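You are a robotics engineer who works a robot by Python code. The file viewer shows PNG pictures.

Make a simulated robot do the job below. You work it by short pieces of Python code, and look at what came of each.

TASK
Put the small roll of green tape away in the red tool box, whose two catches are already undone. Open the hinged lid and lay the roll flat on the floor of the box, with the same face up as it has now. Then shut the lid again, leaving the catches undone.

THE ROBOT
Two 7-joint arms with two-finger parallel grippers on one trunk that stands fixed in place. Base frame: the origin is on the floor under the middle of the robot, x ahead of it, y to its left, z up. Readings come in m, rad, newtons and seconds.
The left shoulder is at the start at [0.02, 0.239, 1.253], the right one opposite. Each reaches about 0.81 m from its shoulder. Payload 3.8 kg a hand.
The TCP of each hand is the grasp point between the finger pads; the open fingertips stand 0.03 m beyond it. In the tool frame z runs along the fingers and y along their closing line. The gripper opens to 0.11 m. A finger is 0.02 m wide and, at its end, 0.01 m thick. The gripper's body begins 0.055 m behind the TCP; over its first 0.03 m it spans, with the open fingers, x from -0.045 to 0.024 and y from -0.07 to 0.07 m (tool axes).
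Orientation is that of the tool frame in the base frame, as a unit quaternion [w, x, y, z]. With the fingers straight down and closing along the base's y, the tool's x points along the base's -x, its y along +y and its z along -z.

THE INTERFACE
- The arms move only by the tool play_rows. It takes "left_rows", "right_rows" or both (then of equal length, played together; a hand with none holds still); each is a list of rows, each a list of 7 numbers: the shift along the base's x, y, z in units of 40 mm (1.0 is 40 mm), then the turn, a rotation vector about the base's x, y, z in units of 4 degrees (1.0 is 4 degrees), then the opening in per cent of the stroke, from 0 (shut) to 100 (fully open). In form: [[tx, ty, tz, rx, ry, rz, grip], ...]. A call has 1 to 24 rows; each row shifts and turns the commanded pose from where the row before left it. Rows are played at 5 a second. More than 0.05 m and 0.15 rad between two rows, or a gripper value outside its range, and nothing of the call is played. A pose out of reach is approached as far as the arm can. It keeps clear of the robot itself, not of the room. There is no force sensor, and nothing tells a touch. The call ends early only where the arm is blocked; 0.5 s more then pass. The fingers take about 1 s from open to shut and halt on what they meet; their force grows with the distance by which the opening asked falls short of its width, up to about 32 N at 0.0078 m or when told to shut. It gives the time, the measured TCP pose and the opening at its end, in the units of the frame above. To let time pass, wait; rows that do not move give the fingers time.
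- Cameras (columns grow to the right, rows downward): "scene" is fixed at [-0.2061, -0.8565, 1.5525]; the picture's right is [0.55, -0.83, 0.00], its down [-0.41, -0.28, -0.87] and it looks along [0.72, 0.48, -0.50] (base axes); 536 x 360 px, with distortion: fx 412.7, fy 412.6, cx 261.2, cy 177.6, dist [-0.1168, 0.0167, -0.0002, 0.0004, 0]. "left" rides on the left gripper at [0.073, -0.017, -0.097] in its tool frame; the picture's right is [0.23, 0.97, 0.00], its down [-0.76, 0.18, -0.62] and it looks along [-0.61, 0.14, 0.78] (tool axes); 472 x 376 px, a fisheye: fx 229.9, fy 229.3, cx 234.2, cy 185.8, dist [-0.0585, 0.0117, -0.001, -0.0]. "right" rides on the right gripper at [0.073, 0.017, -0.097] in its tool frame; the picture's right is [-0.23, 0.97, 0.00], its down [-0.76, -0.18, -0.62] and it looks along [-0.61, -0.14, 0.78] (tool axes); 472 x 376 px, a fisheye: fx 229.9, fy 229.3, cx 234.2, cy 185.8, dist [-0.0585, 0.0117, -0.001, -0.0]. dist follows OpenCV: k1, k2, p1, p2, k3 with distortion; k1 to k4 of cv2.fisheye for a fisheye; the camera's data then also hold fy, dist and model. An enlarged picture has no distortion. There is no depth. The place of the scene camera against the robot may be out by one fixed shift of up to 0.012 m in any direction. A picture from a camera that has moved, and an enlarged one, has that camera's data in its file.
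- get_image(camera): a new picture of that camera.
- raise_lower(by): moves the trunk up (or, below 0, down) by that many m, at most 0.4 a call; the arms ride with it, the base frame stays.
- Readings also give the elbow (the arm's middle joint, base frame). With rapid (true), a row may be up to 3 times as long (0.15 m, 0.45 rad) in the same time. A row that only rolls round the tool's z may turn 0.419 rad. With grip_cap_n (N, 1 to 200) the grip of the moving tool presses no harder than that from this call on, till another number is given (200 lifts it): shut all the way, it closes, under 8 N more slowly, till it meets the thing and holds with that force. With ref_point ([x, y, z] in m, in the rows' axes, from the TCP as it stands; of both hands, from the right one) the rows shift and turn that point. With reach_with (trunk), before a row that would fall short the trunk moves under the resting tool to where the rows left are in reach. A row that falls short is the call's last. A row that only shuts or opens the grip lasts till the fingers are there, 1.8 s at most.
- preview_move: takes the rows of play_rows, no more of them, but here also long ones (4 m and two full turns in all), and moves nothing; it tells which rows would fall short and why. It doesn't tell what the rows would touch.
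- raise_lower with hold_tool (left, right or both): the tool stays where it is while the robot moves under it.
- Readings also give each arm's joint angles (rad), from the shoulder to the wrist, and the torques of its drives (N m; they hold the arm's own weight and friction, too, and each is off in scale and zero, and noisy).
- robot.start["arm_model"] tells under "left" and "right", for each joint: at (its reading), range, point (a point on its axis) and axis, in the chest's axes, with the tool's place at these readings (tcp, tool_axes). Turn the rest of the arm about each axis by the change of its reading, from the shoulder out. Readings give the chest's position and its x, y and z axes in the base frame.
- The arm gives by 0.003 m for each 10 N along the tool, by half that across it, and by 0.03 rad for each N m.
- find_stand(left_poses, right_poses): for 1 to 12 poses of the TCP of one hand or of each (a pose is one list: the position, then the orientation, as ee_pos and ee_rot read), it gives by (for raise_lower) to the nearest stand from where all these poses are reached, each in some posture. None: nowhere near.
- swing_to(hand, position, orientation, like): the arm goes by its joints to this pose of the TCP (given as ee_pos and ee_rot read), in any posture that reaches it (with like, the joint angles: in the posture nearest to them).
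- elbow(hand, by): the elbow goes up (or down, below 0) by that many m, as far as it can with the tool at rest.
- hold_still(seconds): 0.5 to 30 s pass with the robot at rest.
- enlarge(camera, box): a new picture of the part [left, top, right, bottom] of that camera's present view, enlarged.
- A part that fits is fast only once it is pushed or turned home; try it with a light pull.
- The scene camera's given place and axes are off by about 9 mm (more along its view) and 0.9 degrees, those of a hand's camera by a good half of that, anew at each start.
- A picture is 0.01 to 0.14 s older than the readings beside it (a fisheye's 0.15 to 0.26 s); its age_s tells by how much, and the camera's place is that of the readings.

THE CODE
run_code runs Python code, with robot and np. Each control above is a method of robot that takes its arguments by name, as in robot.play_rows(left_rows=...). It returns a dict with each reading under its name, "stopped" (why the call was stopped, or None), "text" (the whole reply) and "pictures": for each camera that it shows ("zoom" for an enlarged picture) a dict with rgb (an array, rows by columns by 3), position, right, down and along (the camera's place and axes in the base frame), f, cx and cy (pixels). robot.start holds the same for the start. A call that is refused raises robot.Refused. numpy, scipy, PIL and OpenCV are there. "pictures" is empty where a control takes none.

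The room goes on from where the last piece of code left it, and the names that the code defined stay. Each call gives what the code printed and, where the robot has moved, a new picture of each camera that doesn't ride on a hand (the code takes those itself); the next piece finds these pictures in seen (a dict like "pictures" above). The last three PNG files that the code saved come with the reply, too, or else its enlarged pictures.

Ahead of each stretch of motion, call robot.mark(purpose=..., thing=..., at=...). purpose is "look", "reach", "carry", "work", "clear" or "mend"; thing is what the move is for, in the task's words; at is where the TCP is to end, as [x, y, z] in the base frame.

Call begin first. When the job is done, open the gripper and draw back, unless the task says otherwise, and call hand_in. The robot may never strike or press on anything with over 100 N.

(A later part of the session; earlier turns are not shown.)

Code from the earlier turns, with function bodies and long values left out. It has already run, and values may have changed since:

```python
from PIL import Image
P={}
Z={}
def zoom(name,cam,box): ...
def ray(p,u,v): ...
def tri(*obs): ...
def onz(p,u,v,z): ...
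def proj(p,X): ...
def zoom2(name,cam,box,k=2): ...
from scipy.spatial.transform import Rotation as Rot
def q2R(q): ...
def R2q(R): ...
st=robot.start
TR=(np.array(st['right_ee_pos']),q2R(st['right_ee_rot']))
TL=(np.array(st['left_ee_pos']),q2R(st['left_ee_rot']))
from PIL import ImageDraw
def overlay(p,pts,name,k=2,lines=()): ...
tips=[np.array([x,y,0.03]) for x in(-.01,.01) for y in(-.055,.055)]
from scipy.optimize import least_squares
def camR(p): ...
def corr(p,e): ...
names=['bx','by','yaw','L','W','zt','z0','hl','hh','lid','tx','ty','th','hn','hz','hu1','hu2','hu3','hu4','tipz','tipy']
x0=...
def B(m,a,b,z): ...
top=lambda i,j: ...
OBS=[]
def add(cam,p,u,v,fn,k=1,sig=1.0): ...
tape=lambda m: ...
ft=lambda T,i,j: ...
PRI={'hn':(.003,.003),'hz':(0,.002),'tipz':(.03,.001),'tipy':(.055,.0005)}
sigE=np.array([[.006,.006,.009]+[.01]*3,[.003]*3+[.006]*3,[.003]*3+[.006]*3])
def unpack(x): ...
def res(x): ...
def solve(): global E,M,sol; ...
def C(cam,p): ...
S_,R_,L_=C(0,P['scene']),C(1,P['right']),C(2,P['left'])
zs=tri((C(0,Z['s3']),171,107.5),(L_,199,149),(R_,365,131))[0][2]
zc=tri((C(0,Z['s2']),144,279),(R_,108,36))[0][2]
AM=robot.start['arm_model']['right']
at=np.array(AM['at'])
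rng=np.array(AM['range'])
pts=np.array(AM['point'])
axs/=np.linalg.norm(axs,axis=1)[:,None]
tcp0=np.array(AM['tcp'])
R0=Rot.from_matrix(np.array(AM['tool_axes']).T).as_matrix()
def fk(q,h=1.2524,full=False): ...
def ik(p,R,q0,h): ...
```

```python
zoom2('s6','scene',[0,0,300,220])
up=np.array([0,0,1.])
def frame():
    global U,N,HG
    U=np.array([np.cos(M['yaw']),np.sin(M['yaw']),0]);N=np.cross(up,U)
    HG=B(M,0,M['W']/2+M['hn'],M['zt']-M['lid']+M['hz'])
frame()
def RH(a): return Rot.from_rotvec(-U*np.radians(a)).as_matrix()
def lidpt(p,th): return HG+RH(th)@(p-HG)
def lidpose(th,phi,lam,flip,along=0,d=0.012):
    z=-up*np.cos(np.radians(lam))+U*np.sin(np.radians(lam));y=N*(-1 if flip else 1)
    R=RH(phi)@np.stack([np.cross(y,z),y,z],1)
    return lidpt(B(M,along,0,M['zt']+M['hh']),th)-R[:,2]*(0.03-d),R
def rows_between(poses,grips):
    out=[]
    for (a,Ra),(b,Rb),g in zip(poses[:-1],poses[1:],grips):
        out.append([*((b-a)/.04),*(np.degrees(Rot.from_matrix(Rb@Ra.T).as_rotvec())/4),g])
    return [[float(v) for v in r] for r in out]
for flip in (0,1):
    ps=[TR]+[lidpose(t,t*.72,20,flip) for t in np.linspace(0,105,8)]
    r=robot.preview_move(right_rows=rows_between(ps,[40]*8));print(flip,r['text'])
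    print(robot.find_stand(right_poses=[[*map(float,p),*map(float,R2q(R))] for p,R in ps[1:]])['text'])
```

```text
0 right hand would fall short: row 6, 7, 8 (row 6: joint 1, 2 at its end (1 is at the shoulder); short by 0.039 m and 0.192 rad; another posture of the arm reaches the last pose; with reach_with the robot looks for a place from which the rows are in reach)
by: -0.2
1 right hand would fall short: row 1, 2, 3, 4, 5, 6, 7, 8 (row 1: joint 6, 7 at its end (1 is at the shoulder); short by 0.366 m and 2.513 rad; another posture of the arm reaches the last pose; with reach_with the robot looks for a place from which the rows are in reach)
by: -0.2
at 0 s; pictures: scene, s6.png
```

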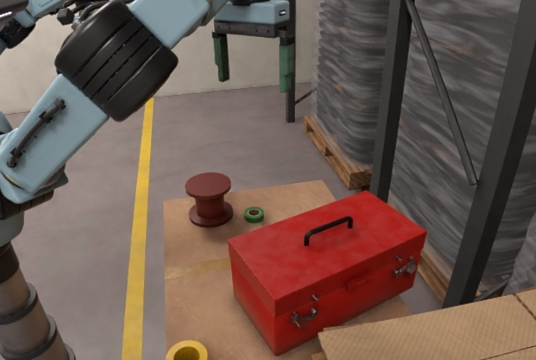

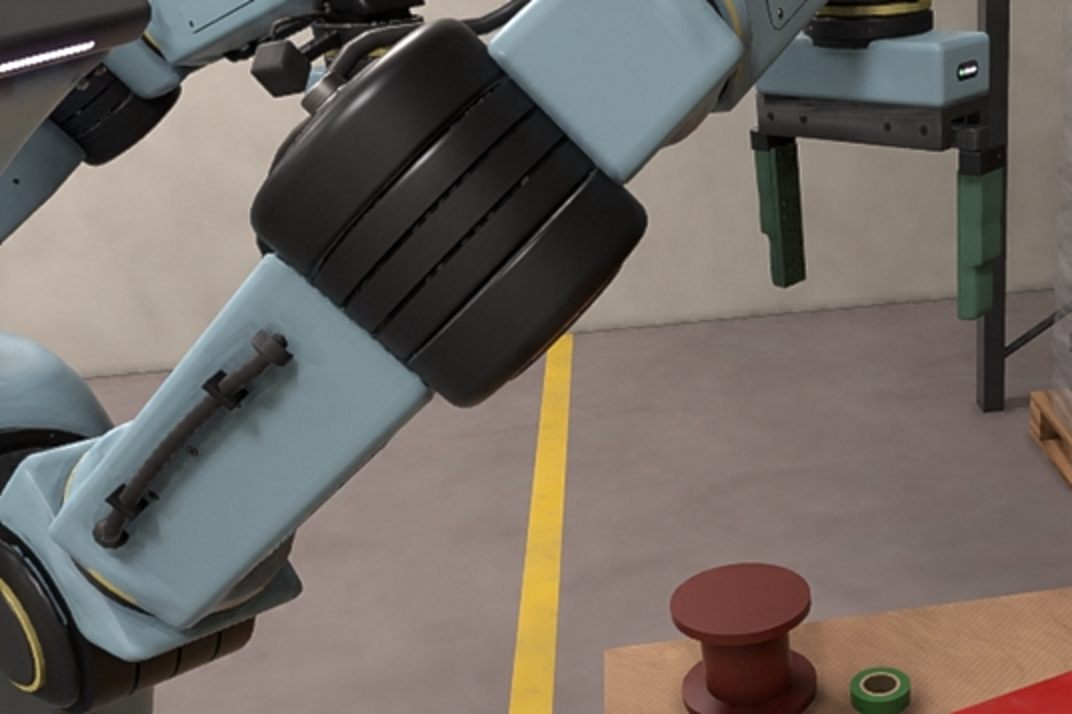

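```python
def sdbox(P_,c,R,h):
    q=np.abs((P_-c)@R)-h;return np.linalg.norm(np.maximum(q,0),axis=1)+np.minimum(q.max(1),0)
def sdcyl(P_,c,r,z0,z1):
    q=np.stack([np.linalg.norm(P_[:,:2]-c[:2],axis=1)-r,np.abs(P_[:,2]-(z0+z1)/2)-(z1-z0)/2],1);return np.linalg.norm(np.maximum(q,0),axis=1)+np.minimum(q.max(1),0)
SP=np.array([.5867,-.1143,.914])
def env(P_,th):
    RB=np.stack([U,N,up],1);zr=M['zt']-M['lid'];d={}
    d['lid']=sdbox(P_,lidpt(B(M,0,0,M['zt']-M['lid']/2),th),RH(th)@RB,np.array([M['L']/2,M['W']/2,M['lid']/2]))
    hz=(zr-M['z0'])/2;w=[]
    for s_ in(-1,1):
        w.append(sdbox(P_,B(M,s_*(M['L']/2-.002),0,M['z0']+hz),RB,np.array([.002,M['W']/2,hz])))
        w.append(sdbox(P_,B(M,0,s_*(M['W']/2-.002),M['z0']+hz),RB,np.array([M['L']/2,.002,hz])))
    d['box']=np.min(w,0)
    d['handle']=sdbox(P_,lidpt(B(M,0,0,M['zt']+.017),th),RH(th)@RB,np.array([.066,.006,.017]))
    d['spool']=sdcyl(P_,SP,.07,.8,SP[2])
    Rs=Rot.from_rotvec([0,0,np.radians(-46.7)]).as_matrix()
    d['stack']=sdbox(P_,np.array([.177,-.685,.52])+Rs@[.275,-.25,0],Rs,np.array([.275,.25,.52]))
    return d
def handpts(w=.09):
    L=[]
    for s_ in(-1,1):
        for z in np.linspace(-.05,.025,6):
            for x in(-.005,.005): L.append([x,s_*(w/2+(.005 if z>0 else .01)),z,.005 if z>0 else .008])
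    for x in(-.04,-.01,.019):
        for y in np.linspace(-.065,.065,7):
            for z in(-.06,-.08,-.095): L.append([x,y,z,.005])
    L+=[[.073,.017,-.097,.022],[.085,.02,-.112,.022],[.05,.01,-.12,.02],[0,0,-.12,.04],[0,0,-.15,.045],[0,0,-.19,.055]]
    return np.array(L)
def armpts(q,h,w=.09):
    p,R,J=fk(q,h,True);H=handpts(w)
    A=[np.c_[np.linspace(J[1],J[3],8),np.full(8,.045)],[[*J[3],.062]],np.c_[np.linspace(J[3],J[5],12),np.full(12,.043)]]
    return np.vstack(A),np.c_[p+H[:,:3]@R.T,H[:,3]]
def clear(q,h,th,w=.09):
    a,hd=armpts(q,h,w);o={}
    for nm,X in(('arm',a),('hand',hd)):
        for k,v in env(X[:,:3],th).items(): o[nm+'-'+k]=round(float((v-X[:,3]).min()),3)
    return {k:v for k,v in o.items() if v<.08}
TP=np.array([M['tx'],M['ty'],M['z0']])
def tapepose(al,lean,tilt,flip,zg=.006):
    c=np.array([np.cos(np.radians(al)),np.sin(np.radians(al)),0]);d=np.cross(up,c)
    z=-up*np.cos(np.radians(lean))-d*np.sin(np.radians(lean));y=c*(-1 if flip else 1)
    R=Rot.from_rotvec(-d*np.radians(tilt)).as_matrix()@np.stack([np.cross(y,z),y,z],1)
    return TP+up*zg-R[:,2]*.03,R
SH=np.array([.02,-.2388])
for flip in(0,1):
  for al in(0,15,30,45,60,75,90):
    for lean,tilt in((0,5),(5,5),(10,5),(10,0)):
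        p,R=tapepose(al,lean,tilt,flip);wv=p-R[:,2]*.19;H=handpts();X=p+H[:,:3]@R.T
        e=env(X,110);print(flip,al,lean,tilt,'wrist',wv.round(3),round(np.linalg.norm(wv[:2]-SH),3),'spool',(e['spool']-H[:,3]).min().round(3),'lid',(np.minimum(e['lid'],e['handle'])-H[:,3]).min().round(3))
```

```text
0 0 0 5 wrist [ 0.63  -0.236  1.025] 0.61 spool 0.003 lid 0.08
0 0 5 5 wrist [ 0.63  -0.216  1.025] 0.611 spool -0.006 lid 0.097
0 0 10 5 wrist [ 0.631 -0.197  1.022] 0.612 spool -0.014 lid 0.109
0 0 10 0 wrist [ 0.65  -0.197  1.023] 0.631 spool -0.007 lid 0.11
0 15 0 5 wrist [ 0.631 -0.241  1.025] 0.611 spool -0.002 lid 0.076
0 15 5 5 wrist [ 0.626 -0.222  1.025] 0.606 spool -0.009 lid 0.09
0 15 10 5 wrist [ 0.621 -0.204  1.022] 0.602 spool -0.016 lid 0.098
0 15 10 0 wrist [ 0.64  -0.199  1.023] 0.621 spool -0.017 lid 0.1
0 30 0 5 wrist [ 0.633 -0.245  1.025] 0.613 spool -0.002 lid 0.073
0 30 5 5 wrist [ 0.623 -0.229  1.025] 0.604 spool -0.009 lid 0.083
0 30 10 5 wrist [ 0.614 -0.212  1.022] 0.595 spool -0.016 lid 0.091
0 30 10 0 wrist [ 0.63  -0.203  1.023] 0.612 spool -0.017 lid 0.094
0 45 0 5 wrist [ 0.636 -0.249  1.025] 0.616 spool -0.002 lid 0.071
0 45 5 5 wrist [ 0.623 -0.236  1.025] 0.603 spool -0.009 lid 0.076
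0 45 10 5 wrist [ 0.609 -0.222  1.022] 0.589 spool -0.016 lid 0.082
0 45 10 0 wrist [ 0.623 -0.209  1.023] 0.603 spool -0.017 lid 0.092
0 60 0 5 wrist [ 0.64  -0.252  1.025] 0.62 spool 0.001 lid 0.07
0 60 5 5 wrist [ 0.623 -0.243  1.025] 0.603 spool -0.008 lid 0.071
0 60 10 5 wrist [ 0.607 -0.233  1.022] 0.587 spool -0.016 lid 0.071
0 60 10 0 wrist [ 0.617 -0.217  1.023] 0.597 spool -0.017 lid 0.09
0 75 0 5 wrist [ 0.645 -0.254  1.025] 0.625 spool 0.01 lid 0.07
0 75 5 5 wrist [ 0.626 -0.249  1.025] 0.606 spool 0.004 lid 0.066
0 75 10 5 wrist [ 0.608 -0.244  1.022] 0.588 spool -0.003 lid 0.062
0 75 10 0 wrist [ 0.613 -0.226  1.023] 0.593 spool -0.008 lid 0.08
0 90 0 5 wrist [ 0.65  -0.255  1.025] 0.63 spool 0.003 lid 0.072
0 90 5 5 wrist [ 0.63  -0.255  1.025] 0.611 spool -0.001 lid 0.063
0 90 10 5 wrist [ 0.611 -0.255  1.022] 0.592 spool -0.005 lid 0.054
0 90 10 0 wrist [ 0.611 -0.236  1.023] 0.591 spool -0.012 lid 0.071
1 0 0 5 wrist [ 0.63  -0.236  1.025] 0.61 spool 0.007 lid 0.051
1 0 5 5 wrist [ 0.63  -0.216  1.025] 0.611 spool -0.002 lid 0.056
1 0 10 5 wrist [ 0.631 -0.197  1.022] 0.612 spool -0.011 lid 0.064
1 0 10 0 wrist [ 0.65  -0.197  1.023] 0.631 spool -0.011 lid 0.069
1 15 0 5 wrist [ 0.631 -0.241  1.025] 0.611 spool 0.018 lid 0.056
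1 15 5 5 wrist [ 0.626 -0.222  1.025] 0.606 spool 0.009 lid 0.059
1 15 10 5 wrist [ 0.621 -0.204  1.022] 0.602 spool -0.0 lid 0.065
1 15 10 0 wrist [ 0.64  -0.199  1.023] 0.621 spool 0.0 lid 0.073
1 30 0 5 wrist [ 0.633 -0.245  1.025] 0.613 spool 0.022 lid 0.065
1 30 5 5 wrist [ 0.623 -0.229  1.025] 0.604 spool 0.012 lid 0.067
1 30 10 5 wrist [ 0.614 -0.212  1.022] 0.595 spool 0.003 lid 0.071
1 30 10 0 wrist [ 0.63  -0.203  1.023] 0.612 spool 0.003 lid 0.081
1 45 0 5 wrist [ 0.636 -0.249  1.025] 0.616 spool 0.015 lid 0.071
1 45 5 5 wrist [ 0.623 -0.236  1.025] 0.603 spool 0.006 lid 0.076
1 45 10 5 wrist [ 0.609 -0.222  1.022] 0.589 spool -0.003 lid 0.081
1 45 10 0 wrist [ 0.623 -0.209  1.023] 0.603 spool -0.003 lid 0.092
1 60 0 5 wrist [ 0.64  -0.252  1.025] 0.62 spool 0.002 lid 0.07
1 60 5 5 wrist [ 0.623 -0.243  1.025] 0.603 spool -0.006 lid 0.071
1 60 10 5 wrist [ 0.607 -0.233  1.022] 0.587 spool -0.013 lid 0.071
1 60 10 0 wrist [ 0.617 -0.217  1.023] 0.597 spool -0.014 lid 0.09
1 75 0 5 wrist [ 0.645 -0.254  1.025] 0.625 spool -0.007 lid 0.07
1 75 5 5 wrist [ 0.626 -0.249  1.025] 0.606 spool -0.013 lid 0.066
1 75 10 5 wrist [ 0.608 -0.244  1.022] 0.588 spool -0.018 lid 0.062
1 75 10 0 wrist [ 0.613 -0.226  1.023] 0.593 spool -0.023 lid 0.08
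1 90 0 5 wrist [ 0.65  -0.255  1.025] 0.63 spool -0.007 lid 0.072
1 90 5 5 wrist [ 0.63  -0.255  1.025] 0.611 spool -0.009 lid 0.063
1 90 10 5 wrist [ 0.611 -0.255  1.022] 0.592 spool -0.011 lid 0.054
1 90 10 0 wrist [ 0.611 -0.236  1.023] 0.591 spool -0.018 lid 0.071
at 0 s; pictures: none, as the robot has not moved
```

```python
def swivel(q,h):
    J=fk(q,h,True)[2];a=J[5]-J[1];a/=np.linalg.norm(a);e=J[3]-J[1]
    dn=-up+a*a[2];dn/=np.linalg.norm(dn);o=np.cross(dn,a)
    return np.degrees(np.arctan2(e@o,e@dn))
def fkf(q,h):
    R=np.eye(3);t=np.zeros(3);J=np.zeros((7,3));A=np.zeros((7,3))
    for i in range(7):
        J[i]=R@pts[i]+t;k=axs[i];A[i]=R@k;a=q[i]-at[i]
        K=np.array([[0,-k[2],k[1]],[k[2],0,-k[0]],[-k[1],k[0],0]]);Ri=np.eye(3)+np.sin(a)*K+(1-np.cos(a))*K@K
        t=R@(pts[i]-Ri@pts[i])+t;R=R@Ri
    return R@tcp0+t+[0,0,h],R@R0,J+[0,0,h],A
def fk(q,h=1.2524,full=False):
    o=fkf(q,h);return o[:3] if full else o[:2]
def iks(p,R,psi,h,q0):
    def f(q):
        a,b=fk(q,h);return np.r_[(a-p)*10,Rot.from_matrix(b@R.T).as_rotvec()*2,np.radians((swivel(q,h)-psi+180)%360-180)*.1]
    s=least_squares(f,np.clip(q0,rng[:,0]+.051,rng[:,1]-.051),bounds=(rng[:,0]+.05,rng[:,1]-.05),max_nfev=60)
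    return s.x,np.linalg.norm(s.fun[:6])/10
print('now',swivel(at,1.25))
np.set_printoptions(linewidth=200,suppress=True)
for psi in(-90,-45,0,45,90,135):
  for q0 in([1.3,.1,np.radians(psi),.4,0,1.5,0],[1.3,.1,np.radians(psi),.4,0,-1.5,0],[1.3,.1,-np.radians(psi),.4,1.5,1.5,1],[1.3,.1,-np.radians(psi),.4,-1.5,1.5,1]):
    q,e=iks(*tapepose(28,1,5,1),psi,1.03,np.array(q0))
    if e<.001 and abs(swivel(q,1.03)-psi)<10: print(psi,q.round(2),round(swivel(q,1.03)),clear(q,1.03,110),'up .1',clear(q,1.12,110))
```

```text
now 102.42162336633142
-90 [ 1.56 -0.28  1.57  0.58 -1.52 -1.49 -2.37] -90 {'arm-lid': 0.051, 'arm-handle': 0.069, 'arm-spool': 0.078, 'hand-handle': 0.064, 'hand-spool': 0.02} up .1 {'arm-lid': 0.03, 'hand-lid': 0.066, 'hand-handle': 0.055, 'hand-spool': 0.065}
-90 [ 1.56 -0.28  1.57  0.58  1.62  1.49  0.77] -90 {'arm-lid': 0.051, 'arm-handle': 0.069, 'arm-spool': 0.078, 'hand-handle': 0.064, 'hand-spool': 0.02} up .1 {'arm-lid': 0.03, 'hand-lid': 0.066, 'hand-handle': 0.055, 'hand-spool': 0.065}
-45 [ 1.36 -0.19  0.77  0.58 -0.76 -1.7  -2.27] -45 {'arm-lid': 0.049, 'arm-handle': 0.063, 'arm-spool': 0.069, 'hand-handle': 0.064, 'hand-spool': 0.02} up .1 {'arm-lid': 0.02, 'hand-lid': 0.066, 'hand-handle': 0.055, 'hand-spool': 0.065}
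-45 [ 1.36 -0.19  0.77  0.58  2.38  1.7   0.87] -45 {'arm-lid': 0.049, 'arm-handle': 0.063, 'arm-spool': 0.069, 'hand-handle': 0.064, 'hand-spool': 0.02} up .1 {'arm-lid': 0.02, 'hand-lid': 0.066, 'hand-handle': 0.055, 'hand-spool': 0.065}
0 [ 1.28  0.    0.    0.58  0.03 -1.78 -2.06] 0 {'arm-lid': 0.023, 'arm-handle': 0.048, 'arm-spool': 0.071, 'hand-handle': 0.064, 'hand-spool': 0.02} up .1 {'arm-lid': -0.005, 'hand-lid': 0.066, 'hand-handle': 0.055, 'hand-spool': 0.065}
45 [ 1.36  0.2  -0.77  0.58  0.81 -1.69 -1.84] 45 {'arm-lid': -0.015, 'arm-box': 0.05, 'arm-handle': 0.032, 'hand-handle': 0.064, 'hand-spool': 0.02} up .1 {'arm-lid': -0.035, 'arm-handle': 0.078, 'hand-lid': 0.066, 'hand-handle': 0.055, 'hand-spool': 0.065}
45 [ 1.36  0.2  -0.76  0.58 -2.33  1.69  1.3 ] 45 {'arm-lid': -0.015, 'arm-box': 0.05, 'arm-handle': 0.032, 'hand-handle': 0.064, 'hand-spool': 0.02} up .1 {'arm-lid': -0.035, 'arm-handle': 0.078, 'hand-lid': 0.066, 'hand-handle': 0.055, 'hand-spool': 0.065}
90 [ 1.56  0.28 -1.57  0.58  1.57 -1.47 -1.76] 90 {'arm-lid': -0.037, 'arm-box': 0.066, 'arm-handle': 0.029, 'hand-handle': 0.064, 'hand-spool': 0.02} up .1 {'arm-lid': -0.037, 'hand-lid': 0.066, 'hand-handle': 0.055, 'hand-spool': 0.065}
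90 [ 1.56  0.28 -1.57  0.58 -1.57  1.47  1.38] 90 {'arm-lid': -0.037, 'arm-box': 0.066, 'arm-handle': 0.029, 'hand-handle': 0.064, 'hand-spool': 0.02} up .1 {'arm-lid': -0.037, 'hand-lid': 0.066, 'hand-handle': 0.055, 'hand-spool': 0.065}
90 [ 1.56  0.28 -1.57  0.58 -1.57  1.47  1.38] 90 {'arm-lid': -0.037, 'arm-box': 0.066, 'arm-handle': 0.029, 'hand-handle': 0.064, 'hand-spool': 0.02} up .1 {'arm-lid': -0.037, 'hand-lid': 0.066, 'hand-handle': 0.055, 'hand-spool': 0.065}
135 [ 1.76  0.2  -2.38  0.58 -0.8   1.26  1.29] 135 {'arm-lid': -0.031, 'arm-handle': 0.041, 'hand-handle': 0.064, 'hand-spool': 0.02} up .1 {'arm-lid': -0.004, 'hand-lid': 0.066, 'hand-handle': 0.055, 'hand-spool': 0.065}
135 [ 1.76  0.2  -2.38  0.58 -0.8   1.26  1.29] 135 {'arm-lid': -0.031, 'arm-handle': 0.041, 'hand-handle': 0.064, 'hand-spool': 0.02} up .1 {'arm-lid': -0.004, 'hand-lid': 0.066, 'hand-handle': 0.055, 'hand-spool': 0.065}
at 0 s; pictures: none, as the robot has not moved
```

```python
import time;t0=time.time()
for lam in(10,25):
 for dl in(20,35):
  for h in(1.25,1.32):
    for psi in(45,100):
        q=np.array([1.5,.8,-np.radians(psi),1.3,-1.5,1.5,.6]);o=[]
        for th in(0,40,70,90,100,112):
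            p,R=lidpose(th,th-dl*min(1,th/90),lam,1);q,e=iks(p,R,psi,h,q);c=clear(q,h,th,.012)
            o.append((th,round(e,3),round(swivel(q,h)),c.get('arm-lid',.08),round(q[3],2),round(q[5],2)))
        print(lam,dl,h,psi,' '.join('|%d e%.3f s%d c%.3f q4 %.2f q6 %.2f'%x for x in o))
print(time.time()-t0)
```

```text
10 20 1.25 45 |0 e0.000 s45 c0.080 q4 1.32 q6 1.80 |40 e0.001 s75 c0.050 q4 1.28 q6 1.96 |70 e0.001 s105 c0.044 q4 0.94 q6 1.96 |90 e0.000 s83 c0.046 q4 0.27 q6 1.94 |100 e0.020 s45 c0.050 q4 0.19 q6 1.92 |112 e0.044 s45 c0.031 q4 0.19 q6 1.92
10 20 1.25 100 |0 e0.000 s100 c0.080 q4 1.32 q6 1.25 |40 e0.000 s100 c0.080 q4 1.28 q6 1.73 |70 e0.000 s106 c0.045 q4 0.95 q6 1.96 |90 e0.000 s100 c0.054 q4 0.21 q6 1.90 |100 e0.020 s100 c0.050 q4 0.19 q6 1.90 |112 e0.044 s100 c0.031 q4 0.19 q6 1.92
10 20 1.32 45 |0 e0.000 s45 c0.080 q4 1.25 q6 1.66 |40 e0.000 s56 c0.053 q4 1.23 q6 1.96 |70 e0.002 s83 c0.045 q4 0.80 q6 1.96 |90 e0.015 s45 c0.077 q4 0.19 q6 1.80 |100 e0.038 s45 c0.057 q4 0.19 q6 1.82 |112 e0.066 s45 c0.033 q4 0.19 q6 1.83
10 20 1.32 100 |0 e0.000 s100 c0.080 q4 1.25 q6 1.15 |40 e0.000 s100 c0.080 q4 1.23 q6 1.64 |70 e0.000 s100 c0.067 q4 0.82 q6 1.89 |90 e0.015 s100 c0.077 q4 0.19 q6 1.79 |100 e0.038 s100 c0.057 q4 0.19 q6 1.81 |112 e0.066 s100 c0.033 q4 0.19 q6 1.83
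10 35 1.25 45 |0 e0.000 s45 c0.080 q4 1.32 q6 1.80 |40 e0.000 s67 c0.039 q4 1.31 q6 1.96 |70 e0.001 s91 c0.035 q4 1.06 q6 1.96 |90 e0.002 s98 c0.024 q4 0.70 q6 1.96 |100 e0.004 s45 c0.047 q4 0.19 q6 1.86 |112 e0.028 s45 c0.027 q4 0.19 q6 1.87
10 35 1.25 100 |0 e0.000 s100 c0.080 q4 1.32 q6 1.25 |40 e0.000 s100 c0.080 q4 1.31 q6 1.65 |70 e0.000 s100 c0.053 q4 1.06 q6 1.89 |90 e0.000 s100 c0.026 q4 0.72 q6 1.95 |100 e0.004 s100 c0.047 q4 0.19 q6 1.85 |112 e0.028 s100 c0.027 q4 0.19 q6 1.87
10 35 1.32 45 |0 e0.000 s45 c0.080 q4 1.25 q6 1.66 |40 e0.000 s46 c0.047 q4 1.27 q6 1.96 |70 e0.001 s72 c0.034 q4 0.98 q6 1.96 |90 e0.000 s70 c0.048 q4 0.47 q6 1.87 |100 e0.018 s45 c0.060 q4 0.19 q6 1.76 |112 e0.046 s45 c0.038 q4 0.19 q6 1.77
10 35 1.32 100 |0 e0.000 s100 c0.080 q4 1.25 q6 1.15 |40 e0.000 s100 c0.080 q4 1.27 q6 1.55 |70 e0.000 s100 c0.080 q4 0.98 q6 1.79 |90 e0.000 s100 c0.061 q4 0.47 q6 1.80 |100 e0.018 s100 c0.060 q4 0.19 q6 1.75 |112 e0.046 s100 c0.038 q4 0.19 q6 1.77
25 20 1.25 45 |0 e0.000 s45 c0.080 q4 1.59 q6 1.62 |40 e0.000 s58 c0.023 q4 1.57 q6 1.96 |70 e0.001 s97 c0.030 q4 1.31 q6 1.96 |90 e0.001 s112 c0.017 q4 0.99 q6 1.96 |100 e0.004 s110 c0.006 q4 0.67 q6 1.96 |112 e0.009 s45 c0.039 q4 0.19 q6 1.81
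25 20 1.25 100 |0 e0.000 s100 c0.080 q4 1.58 q6 1.04 |40 e0.000 s100 c0.080 q4 1.57 q6 1.62 |70 e0.000 s100 c0.037 q4 1.31 q6 1.94 |90 e0.000 s112 c0.018 q4 0.99 q6 1.96 |100 e0.001 s115 c0.007 q4 0.71 q6 1.96 |112 e0.009 s100 c0.039 q4 0.19 q6 1.81
25 20 1.32 45 |0 e0.000 s45 c0.080 q4 1.51 q6 1.47 |40 e0.000 s59 c0.056 q4 1.51 q6 1.83 |70 e0.001 s78 c0.022 q4 1.20 q6 1.96 |90 e0.000 s89 c0.020 q4 0.78 q6 1.93 |100 e0.004 s45 c0.058 q4 0.19 q6 1.71 |112 e0.032 s45 c0.037 q4 0.19 q6 1.72
25 20 1.32 100 |0 e0.000 s100 c0.080 q4 1.51 q6 0.94 |40 e0.000 s100 c0.080 q4 1.51 q6 1.54 |70 e0.000 s100 c0.061 q4 1.20 q6 1.85 |90 e0.000 s100 c0.029 q4 0.78 q6 1.90 |100 e0.004 s100 c0.058 q4 0.19 q6 1.71 |112 e0.032 s100 c0.037 q4 0.19 q6 1.72
25 35 1.25 45 |0 e0.000 s45 c0.080 q4 1.59 q6 1.62 |40 e0.000 s48 c0.020 q4 1.59 q6 1.96 |70 e0.001 s82 c0.010 q4 1.39 q6 1.96 |90 e0.001 s94 c0.006 q4 1.15 q6 1.96 |100 e0.002 s100 c-0.002 q4 0.93 q6 1.96 |112 e0.000 s93 c-0.004 q4 0.54 q6 1.93
25 35 1.25 100 |0 e0.000 s100 c0.080 q4 1.58 q6 1.04 |40 e0.000 s100 c0.080 q4 1.59 q6 1.53 |70 e0.000 s100 c0.050 q4 1.39 q6 1.81 |90 e0.000 s100 c0.016 q4 1.15 q6 1.92 |100 e0.000 s102 c0.000 q4 0.94 q6 1.96 |112 e0.000 s100 c-0.002 q4 0.54 q6 1.91
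25 35 1.32 45 |0 e0.000 s45 c0.080 q4 1.51 q6 1.47 |40 e0.000 s52 c0.050 q4 1.54 q6 1.81 |70 e0.000 s69 c0.013 q4 1.32 q6 1.92 |90 e0.000 s78 c0.008 q4 1.02 q6 1.92 |100 e0.000 s85 c0.013 q4 0.71 q6 1.87 |112 e0.013 s45 c0.037 q4 0.19 q6 1.67
25 35 1.32 100 |0 e0.000 s100 c0.080 q4 1.51 q6 0.94 |40 e0.000 s100 c0.080 q4 1.54 q6 1.44 |70 e0.000 s100 c0.070 q4 1.32 q6 1.73 |90 e0.000 s100 c0.037 q4 1.02 q6 1.82 |100 e0.000 s100 c0.025 q4 0.71 q6 1.83 |112 e0.013 s100 c0.037 q4 0.19 q6 1.67
16.24466037750244
at 0 s; pictures: none, as the robot has not moved
```

```python
for lam in(30,40,50):
 for dl in(25,38):
  for h in(1.30,1.36,1.42):
    for psi in(90,125):
        q=np.array([1.5,.8,-np.radians(psi),1.3,-1.5,1.5,.6]);o=[]
        for th in(0,70,90,100,112):
            p,R=lidpose(th,th-dl*min(1,th/90),lam,1,along=-.015);q,e=iks(p,R,psi,h,q);c=clear(q,h,th,.012)
            o.append((th,round(e,3),round(swivel(q,h)),c.get('arm-lid',.08),round(q[3],2),round(q[5],2)))
        print(lam,dl,h,psi,' '.join('|%d e%.3f s%d c%.3f q4 %.2f q6 %.2f'%x for x in o))
```

```text
30 25 1.3 90 |0 e0.000 s90 c0.080 q4 1.68 q6 1.04 |70 e0.000 s90 c0.031 q4 1.44 q6 1.92 |90 e0.000 s100 c0.014 q4 1.15 q6 1.96 |100 e0.001 s103 c0.005 q4 0.89 q6 1.96 |112 e0.000 s90 c0.042 q4 0.19 q6 1.75
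30 25 1.3 125 |0 e0.000 s114 c0.080 q4 1.68 q6 0.76 |70 e0.000 s125 c0.080 q4 1.44 q6 1.62 |90 e0.000 s125 c0.053 q4 1.15 q6 1.79 |100 e0.000 s125 c0.029 q4 0.90 q6 1.85 |112 e0.000 s125 c0.038 q4 0.24 q6 1.75
30 25 1.36 90 |0 e0.000 s90 c0.080 q4 1.59 q6 0.95 |70 e0.000 s90 c0.051 q4 1.33 q6 1.83 |90 e0.000 s90 c0.024 q4 0.97 q6 1.89 |100 e0.000 s95 c0.032 q4 0.58 q6 1.81 |112 e0.022 s90 c0.043 q4 0.19 q6 1.65
30 25 1.36 125 |0 e0.000 s124 c0.080 q4 1.59 q6 0.59 |70 e0.000 s125 c0.080 q4 1.33 q6 1.57 |90 e0.000 s125 c0.066 q4 0.97 q6 1.71 |100 e0.000 s125 c0.047 q4 0.58 q6 1.72 |112 e0.022 s125 c0.043 q4 0.19 q6 1.64
30 25 1.42 90 |0 e0.000 s90 c0.080 q4 1.45 q6 0.84 |70 e0.000 s90 c0.073 q4 1.18 q6 1.72 |90 e0.000 s90 c0.056 q4 0.67 q6 1.71 |100 e0.014 s90 c0.070 q4 0.19 q6 1.53 |112 e0.047 s90 c0.045 q4 0.19 q6 1.55
30 25 1.42 125 |0 e0.000 s125 c0.080 q4 1.45 q6 0.52 |70 e0.000 s125 c0.080 q4 1.18 q6 1.50 |90 e0.000 s125 c0.079 q4 0.67 q6 1.59 |100 e0.014 s125 c0.070 q4 0.19 q6 1.52 |112 e0.047 s125 c0.045 q4 0.19 q6 1.55
30 38 1.3 90 |0 e0.000 s90 c0.080 q4 1.68 q6 1.04 |70 e0.000 s90 c0.040 q4 1.52 q6 1.82 |90 e0.000 s90 c0.012 q4 1.29 q6 1.92 |100 e0.000 s90 c-0.004 q4 1.08 q6 1.95 |112 e0.000 s93 c-0.005 q4 0.72 q6 1.91
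30 38 1.3 125 |0 e0.000 s114 c0.080 q4 1.68 q6 0.76 |70 e0.000 s125 c0.080 q4 1.52 q6 1.48 |90 e0.000 s125 c0.064 q4 1.29 q6 1.64 |100 e0.000 s125 c0.043 q4 1.08 q6 1.74 |112 e0.000 s125 c0.019 q4 0.72 q6 1.79
30 38 1.36 90 |0 e0.000 s90 c0.080 q4 1.59 q6 0.95 |70 e0.000 s90 c0.058 q4 1.43 q6 1.73 |90 e0.000 s90 c0.030 q4 1.15 q6 1.81 |100 e0.000 s90 c0.020 q4 0.88 q6 1.83 |112 e0.004 s90 c0.044 q4 0.19 q6 1.60
30 38 1.36 125 |0 e0.000 s124 c0.080 q4 1.59 q6 0.59 |70 e0.000 s125 c0.080 q4 1.43 q6 1.43 |90 e0.000 s125 c0.074 q4 1.15 q6 1.58 |100 e0.000 s125 c0.054 q4 0.88 q6 1.66 |112 e0.004 s125 c0.044 q4 0.19 q6 1.58
30 38 1.42 90 |0 e0.000 s90 c0.080 q4 1.45 q6 0.84 |70 e0.000 s90 c0.076 q4 1.30 q6 1.63 |90 e0.000 s90 c0.050 q4 0.95 q6 1.68 |100 e0.000 s90 c0.052 q4 0.51 q6 1.62 |112 e0.028 s90 c0.049 q4 0.19 q6 1.50
30 38 1.42 125 |0 e0.000 s125 c0.080 q4 1.45 q6 0.52 |70 e0.000 s125 c0.080 q4 1.30 q6 1.37 |90 e0.000 s125 c0.080 q4 0.95 q6 1.49 |100 e0.000 s125 c0.066 q4 0.51 q6 1.52 |112 e0.028 s125 c0.049 q4 0.19 q6 1.48
40 25 1.3 90 |0 e0.000 s90 c0.080 q4 1.78 q6 0.94 |70 e0.000 s90 c0.017 q4 1.59 q6 1.87 |90 e0.000 s94 c-0.009 q4 1.34 q6 1.95 |100 e0.000 s100 c-0.015 q4 1.14 q6 1.96 |112 e0.000 s107 c-0.010 q4 0.83 q6 1.92
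40 25 1.3 125 |0 e0.000 s114 c0.080 q4 1.78 q6 0.72 |70 e0.000 s125 c0.080 q4 1.59 q6 1.60 |90 e0.000 s125 c0.040 q4 1.34 q6 1.76 |100 e0.000 s125 c0.018 q4 1.14 q6 1.83 |112 e0.000 s125 c-0.000 q4 0.83 q6 1.86
40 25 1.36 90 |0 e0.000 s90 c0.080 q4 1.68 q6 0.85 |70 e0.000 s90 c0.037 q4 1.48 q6 1.79 |90 e0.000 s97 c0.014 q4 1.17 q6 1.84 |100 e0.000 s102 c0.010 q4 0.91 q6 1.83 |112 e0.001 s90 c0.043 q4 0.19 q6 1.59
40 25 1.36 125 |0 e0.000 s125 c0.080 q4 1.68 q6 0.60 |70 e0.000 s125 c0.080 q4 1.48 q6 1.56 |90 e0.000 s125 c0.052 q4 1.17 q6 1.69 |100 e0.000 s125 c0.031 q4 0.91 q6 1.74 |112 e0.001 s125 c0.043 q4 0.19 q6 1.58
40 25 1.42 90 |0 e0.000 s90 c0.080 q4 1.53 q6 0.75 |70 e0.000 s95 c0.062 q4 1.32 q6 1.67 |90 e0.000 s99 c0.038 q4 0.94 q6 1.71 |100 e0.000 s103 c0.044 q4 0.49 q6 1.61 |112 e0.027 s90 c0.042 q4 0.19 q6 1.49
40 25 1.42 125 |0 e0.000 s125 c0.080 q4 1.53 q6 0.56 |70 e0.000 s125 c0.080 q4 1.32 q6 1.50 |90 e0.000 s125 c0.063 q4 0.94 q6 1.60 |100 e0.000 s125 c0.051 q4 0.49 q6 1.57 |112 e0.027 s125 c0.042 q4 0.19 q6 1.48
40 38 1.3 90 |0 e0.000 s90 c0.080 q4 1.78 q6 0.94 |70 e0.000 s90 c0.025 q4 1.66 q6 1.77 |90 e0.000 s90 c-0.004 q4 1.45 q6 1.87 |100 e0.000 s92 c-0.017 q4 1.28 q6 1.92 |112 e0.000 s99 c-0.021 q4 1.01 q6 1.91
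40 38 1.3 125 |0 e0.000 s114 c0.080 q4 1.78 q6 0.72 |70 e0.000 s125 c0.080 q4 1.66 q6 1.47 |90 e0.000 s125 c0.049 q4 1.45 q6 1.62 |100 e0.000 s125 c0.029 q4 1.28 q6 1.72 |112 e0.000 s125 c0.006 q4 1.01 q6 1.79
40 38 1.36 90 |0 e0.000 s90 c0.080 q4 1.68 q6 0.85 |70 e0.000 s90 c0.042 q4 1.56 q6 1.69 |90 e0.000 s90 c0.013 q4 1.32 q6 1.78 |100 e0.000 s95 c0.005 q4 1.10 q6 1.80 |112 e0.000 s101 c0.005 q4 0.72 q6 1.75
40 38 1.36 125 |0 e0.000 s125 c0.080 q4 1.68 q6 0.60 |70 e0.000 s125 c0.080 q4 1.56 q6 1.43 |90 e0.000 s125 c0.058 q4 1.32 q6 1.57 |100 e0.000 s125 c0.039 q4 1.10 q6 1.65 |112 e0.000 s125 c0.020 q4 0.72 q6 1.67
40 38 1.42 90 |0 e0.000 s90 c0.080 q4 1.53 q6 0.75 |70 e0.000 s90 c0.058 q4 1.42 q6 1.59 |90 e0.000 s93 c0.034 q4 1.13 q6 1.65 |100 e0.000 s97 c0.029 q4 0.84 q6 1.65 |112 e0.009 s90 c0.043 q4 0.19 q6 1.43
40 38 1.42 125 |0 e0.000 s125 c0.080 q4 1.53 q6 0.56 |70 e0.000 s125 c0.080 q4 1.42 q6 1.38 |90 e0.000 s125 c0.066 q4 1.13 q6 1.49 |100 e0.000 s125 c0.049 q4 0.84 q6 1.54 |112 e0.009 s125 c0.043 q4 0.19 q6 1.42
50 25 1.3 90 |0 e0.000 s90 c0.080 q4 1.84 q6 0.87 |70 e0.000 s98 c0.017 q4 1.71 q6 1.77 |90 e0.000 s104 c-0.010 q4 1.49 q6 1.87 |100 e0.000 s108 c-0.020 q4 1.32 q6 1.90 |112 e0.000 s114 c-0.021 q4 1.09 q6 1.89
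50 25 1.3 125 |0 e0.001 s115 c0.080 q4 1.84 q6 0.74 |70 e0.000 s125 c0.063 q4 1.71 q6 1.60 |90 e0.000 s125 c0.023 q4 1.49 q6 1.74 |100 e0.000 s125 c0.003 q4 1.32 q6 1.81 |112 e0.000 s125 c-0.016 q4 1.09 q6 1.85
50 25 1.36 90 |0 e0.005 s76 c0.080 q4 1.72 q6 0.83 |70 e0.000 s104 c0.040 q4 1.59 q6 1.68 |90 e0.000 s107 c0.010 q4 1.33 q6 1.78 |100 e0.000 s110 c-0.001 q4 1.12 q6 1.79 |112 e0.000 s115 c0.000 q4 0.79 q6 1.75
50 25 1.36 125 |0 e0.006 s87 c0.080 q4 1.72 q6 0.79 |70 e0.000 s125 c0.072 q4 1.59 q6 1.56 |90 e0.000 s125 c0.032 q4 1.33 q6 1.69 |100 e0.000 s125 c0.015 q4 1.12 q6 1.73 |112 e0.000 s125 c0.004 q4 0.79 q6 1.73
50 25 1.42 90 |0 e0.012 s56 c0.080 q4 1.55 q6 0.74 |70 e0.000 s109 c0.060 q4 1.43 q6 1.59 |90 e0.000 s110 c0.028 q4 1.11 q6 1.66 |100 e0.000 s112 c0.021 q4 0.82 q6 1.65 |112 e0.008 s90 c0.040 q4 0.19 q6 1.42
50 25 1.42 125 |0 e0.013 s65 c0.080 q4 1.55 q6 0.72 |70 e0.000 s125 c0.079 q4 1.43 q6 1.51 |90 e0.000 s125 c0.043 q4 1.11 q6 1.60 |100 e0.000 s125 c0.028 q4 0.82 q6 1.61 |112 e0.008 s125 c0.040 q4 0.19 q6 1.43
50 38 1.3 90 |0 e0.000 s90 c0.080 q4 1.84 q6 0.87 |70 e0.000 s93 c0.014 q4 1.77 q6 1.70 |90 e0.000 s98 c-0.011 q4 1.58 q6 1.79 |100 e0.000 s102 c-0.021 q4 1.43 q6 1.84 |112 e0.000 s107 c-0.028 q4 1.21 q6 1.86
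50 38 1.3 125 |0 e0.001 s115 c0.080 q4 1.84 q6 0.74 |70 e0.000 s125 c0.063 q4 1.77 q6 1.48 |90 e0.000 s125 c0.029 q4 1.58 q6 1.62 |100 e0.000 s125 c0.011 q4 1.43 q6 1.71 |112 e0.000 s125 c-0.011 q4 1.21 q6 1.77
50 38 1.36 90 |0 e0.005 s76 c0.080 q4 1.72 q6 0.83 |70 e0.000 s101 c0.038 q4 1.66 q6 1.60 |90 e0.000 s102 c0.009 q4 1.44 q6 1.70 |100 e0.000 s105 c-0.003 q4 1.26 q6 1.74 |112 e0.000 s109 c-0.011 q4 0.98 q6 1.74
50 38 1.36 125 |0 e0.006 s87 c0.080 q4 1.72 q6 0.79 |70 e0.000 s125 c0.071 q4 1.66 q6 1.45 |90 e0.000 s125 c0.036 q4 1.44 q6 1.57 |100 e0.000 s125 c0.020 q4 1.26 q6 1.64 |112 e0.000 s125 c0.001 q4 0.98 q6 1.68
50 38 1.42 90 |0 e0.012 s56 c0.080 q4 1.55 q6 0.74 |70 e0.000 s108 c0.058 q4 1.51 q6 1.50 |90 e0.000 s106 c0.026 q4 1.26 q6 1.59 |100 e0.000 s108 c0.016 q4 1.02 q6 1.61 |112 e0.000 s111 c0.016 q4 0.57 q6 1.54
50 38 1.42 125 |0 e0.013 s65 c0.080 q4 1.55 q6 0.72 |70 e0.000 s125 c0.077 q4 1.51 q6 1.41 |90 e0.000 s125 c0.044 q4 1.26 q6 1.50 |100 e0.000 s125 c0.029 q4 1.02 q6 1.55 |112 e0.000 s125 c0.020 q4 0.57 q6 1.51
at 0 s; pictures: none, as the robot has not moved
```

```python
LAM,AL,H=30,-.012,1.345
pg,Rg=lidpose(0,0,LAM,1,along=AL,d=.011);pre=pg-Rg[:,2]*.09
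q0=np.array(st['right_joint angles'])
for psi in(100,115,125):
    q=np.array([1.5,.8,-np.radians(psi),1.3,-1.5,1.5,.6])
    qa,e=iks(pre,Rg,psi,H,q);qb,e2=iks(pg,Rg,psi,H,qa);print(psi,qa.round(2),e,swivel(qa,H),qb.round(2),e2,swivel(qb,H))
qa,e=iks(pre,Rg,110,H,q)
for s_ in np.linspace(0,1,9):
    p,R,J=fk(q0+(qa-q0)*s_,H,True);print(p.round(3),R[:,2].round(2),J[3].round(2),clear(q0+(qa-q0)*s_,H,0))
```

```text
100 [ 1.73  1.54 -2.    1.9  -2.12  1.    1.04] 4.570811630401298e-14 100.00000000008515 [ 0.89  1.35 -1.27  1.6  -2.19  0.87  0.98] 1.3765745258994128e-14 100.00000000001114
115 [ 2.23  1.52 -2.52  1.9  -2.11  0.98  1.06] 0.00013352162866317964 101.801498968206 [ 1.68  1.32 -2.23  1.6  -2.12  0.7   1.13] 1.5288587648652374e-12 115.00000000416706
125 [ 2.23  1.52 -2.52  1.9  -2.11  0.98  1.06] 0.00023413990319783414 101.83489970078128 [ 1.89  1.26 -2.52  1.6  -2.1   0.63  1.21] 2.078960911319181e-05 121.89693328103206
[ 0.34  -0.47   1.464] [ 0. -0. -1.] [ 0.06 -0.49  1.54] {}
[ 0.31  -0.553  1.426] [ 0.07 -0.06 -1.  ] [ 0.02 -0.51  1.51] {}
[ 0.284 -0.614  1.365] [ 0.11 -0.09 -0.99] [-0.02 -0.53  1.48] {}
[ 0.274 -0.646  1.291] [ 0.12 -0.11 -0.99] [-0.03 -0.55  1.43] {}
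[ 0.287 -0.649  1.218] [ 0.15 -0.12 -0.98] [-0.03 -0.56  1.39] {}
[ 0.317 -0.629  1.159] [ 0.19 -0.14 -0.97] [-0.02 -0.56  1.36] {}
[ 0.355 -0.595  1.12 ] [ 0.25 -0.17 -0.95] [ 0.01 -0.56  1.34] {}
[ 0.393 -0.559  1.1  ] [ 0.34 -0.21 -0.92] [ 0.04 -0.56  1.33] {'hand-handle': 0.059}
[ 0.421 -0.53   1.096] [ 0.44 -0.23 -0.87] [ 0.06 -0.56  1.35] {'hand-handle': 0.073}
at 0 s; pictures: none, as the robot has not moved
```

```python
def fl(v): return [float(x) for x in v]
def upd(r):
    global cur,qc,hc,last
    last=r;cur=(np.array(r['right_ee_pos']),q2R(r['right_ee_rot']));qc=np.array(r['right_joint angles']);hc=r['chest position'][2]
    print('t',r['time'],'stopped',r['stopped'],'tcp',cur[0],'z',cur[1][:,2].round(3),'y',cur[1][:,1].round(3),'w',r['right_gripper_width'],'\n q',qc,'h',hc,'elbow',r['right_elbow'],'psi',round(swivel(qc,hc)),'tau',r['right_joint torques'])
    return r
def hand(name,k=2):
    r=robot.get_image(camera='right');p=r['pictures']['right'];Z[name]=p
    im=Image.fromarray(p['rgb']); im.resize((im.width*k,im.height*k),Image.BICUBIC).save(name+'.png'); return p
def boxlines(th):
    L=[]
    for z in(M['zt'],M['zt']-M['lid']):
        c=[lidpt(B(M,i*M['L']/2,j*M['W']/2,z),th) for i,j in((-1,-1),(-1,1),(1,1),(1,-1))];L+=list(zip(c,c[1:]+c[:1]))
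    c=[B(M,i*M['L']/2,j*M['W']/2,M['zt']-M['lid']) for i,j in((-1,-1),(-1,1),(1,1),(1,-1))];L+=list(zip(c,c[1:]+c[:1]))
    c=[lidpt(B(M,a*M['hl'],0,M['zt']+z*M['hh']),th) for a,z in((-1,0),(-1,1),(1,1),(1,0))];L+=list(zip(c[:-1],c[1:]))
    return L
robot.mark(purpose='reach',thing='handle of the tool box lid',at=fl(pg))
upd(robot.raise_lower(by=0.09))
qa,e=iks(pre,Rg,99,hc,q);print(qa)
upd(robot.swing_to(hand='right',position=fl(pre),orientation=fl(R2q(Rg)),like=fl(qa)))
hand('h1');overlay(C(1,Z['h1']),[],'h1',lines=boxlines(0))
```

```text
t 1.7 stopped None tcp [ 0.3406 -0.471   1.4625] z [-0.     0.002 -1.   ] y [-0.002  1.     0.002] w 0.1099 
 q [-0.087  2.194  0.442  1.463 -0.951  1.904 -2.972] h 1.3435 elbow [0.0637, -0.494, 1.5359] psi 102 tau [6.71, 15.1, 5.65, -3.22, 0.12, 0.14, -0.06]
[ 1.3416677   1.54454267 -1.59822165  1.89777402 -2.11904696  1.01672745  1.03427892]
t 6.7 stopped None tcp [ 0.4218 -0.5294  1.0962] z [ 0.442 -0.231 -0.867] y [-0.466 -0.885 -0.002] w 0.1099 
 q [ 0.871  1.541 -1.122  1.897 -2.126  1.021  1.028] h 1.3453 elbow [0.0558, -0.56, 1.3296] psi 98 tau [6.9, 11.91, 6.78, 0.89, -0.53, -0.27, -0.06]
at 7 s; pictures: scene, h1.png
```

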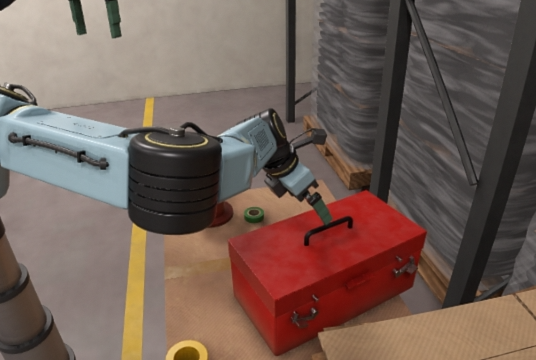

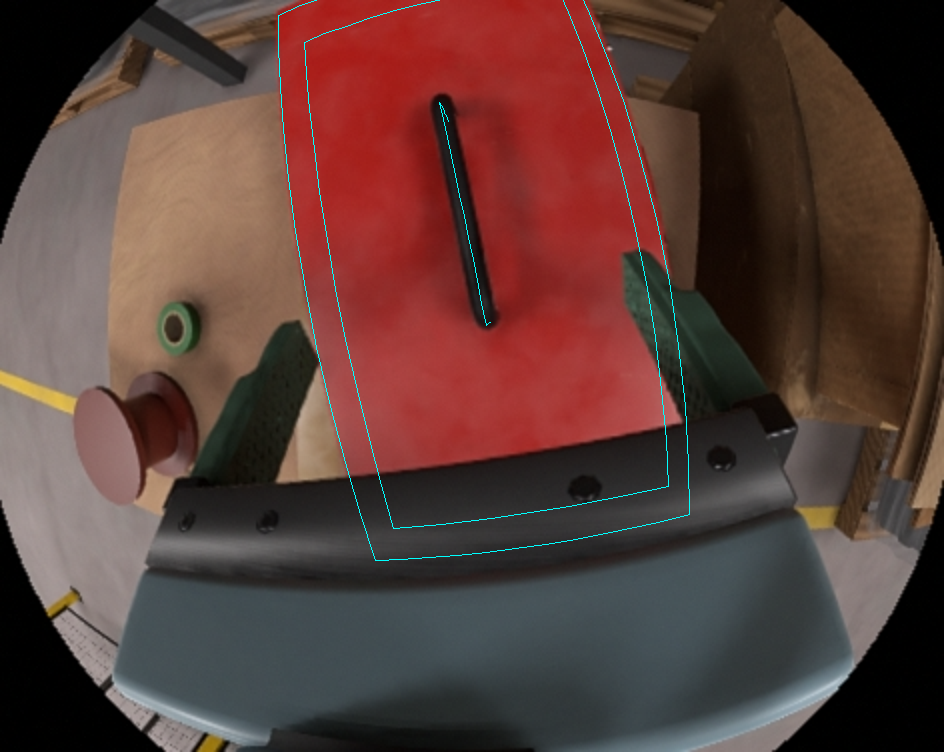

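```python
zoom2('h1a','right',[25,140,135,260]);zoom2('h1b','right',[130,0,320,180]);zoom2('s7','scene',[220,100,380,260])
overlay(C(1,Z['h1b']),[],'h1b',lines=boxlines(0))
print(proj(C(1,Z['h1a']),np.array([tape(M),SP]))*2)
```

```text
[[667.30795625 281.94823426]
 [393.83786064 595.96253872]]
at 7 s; pictures: h1a.png, s7.png, h1b.png
```

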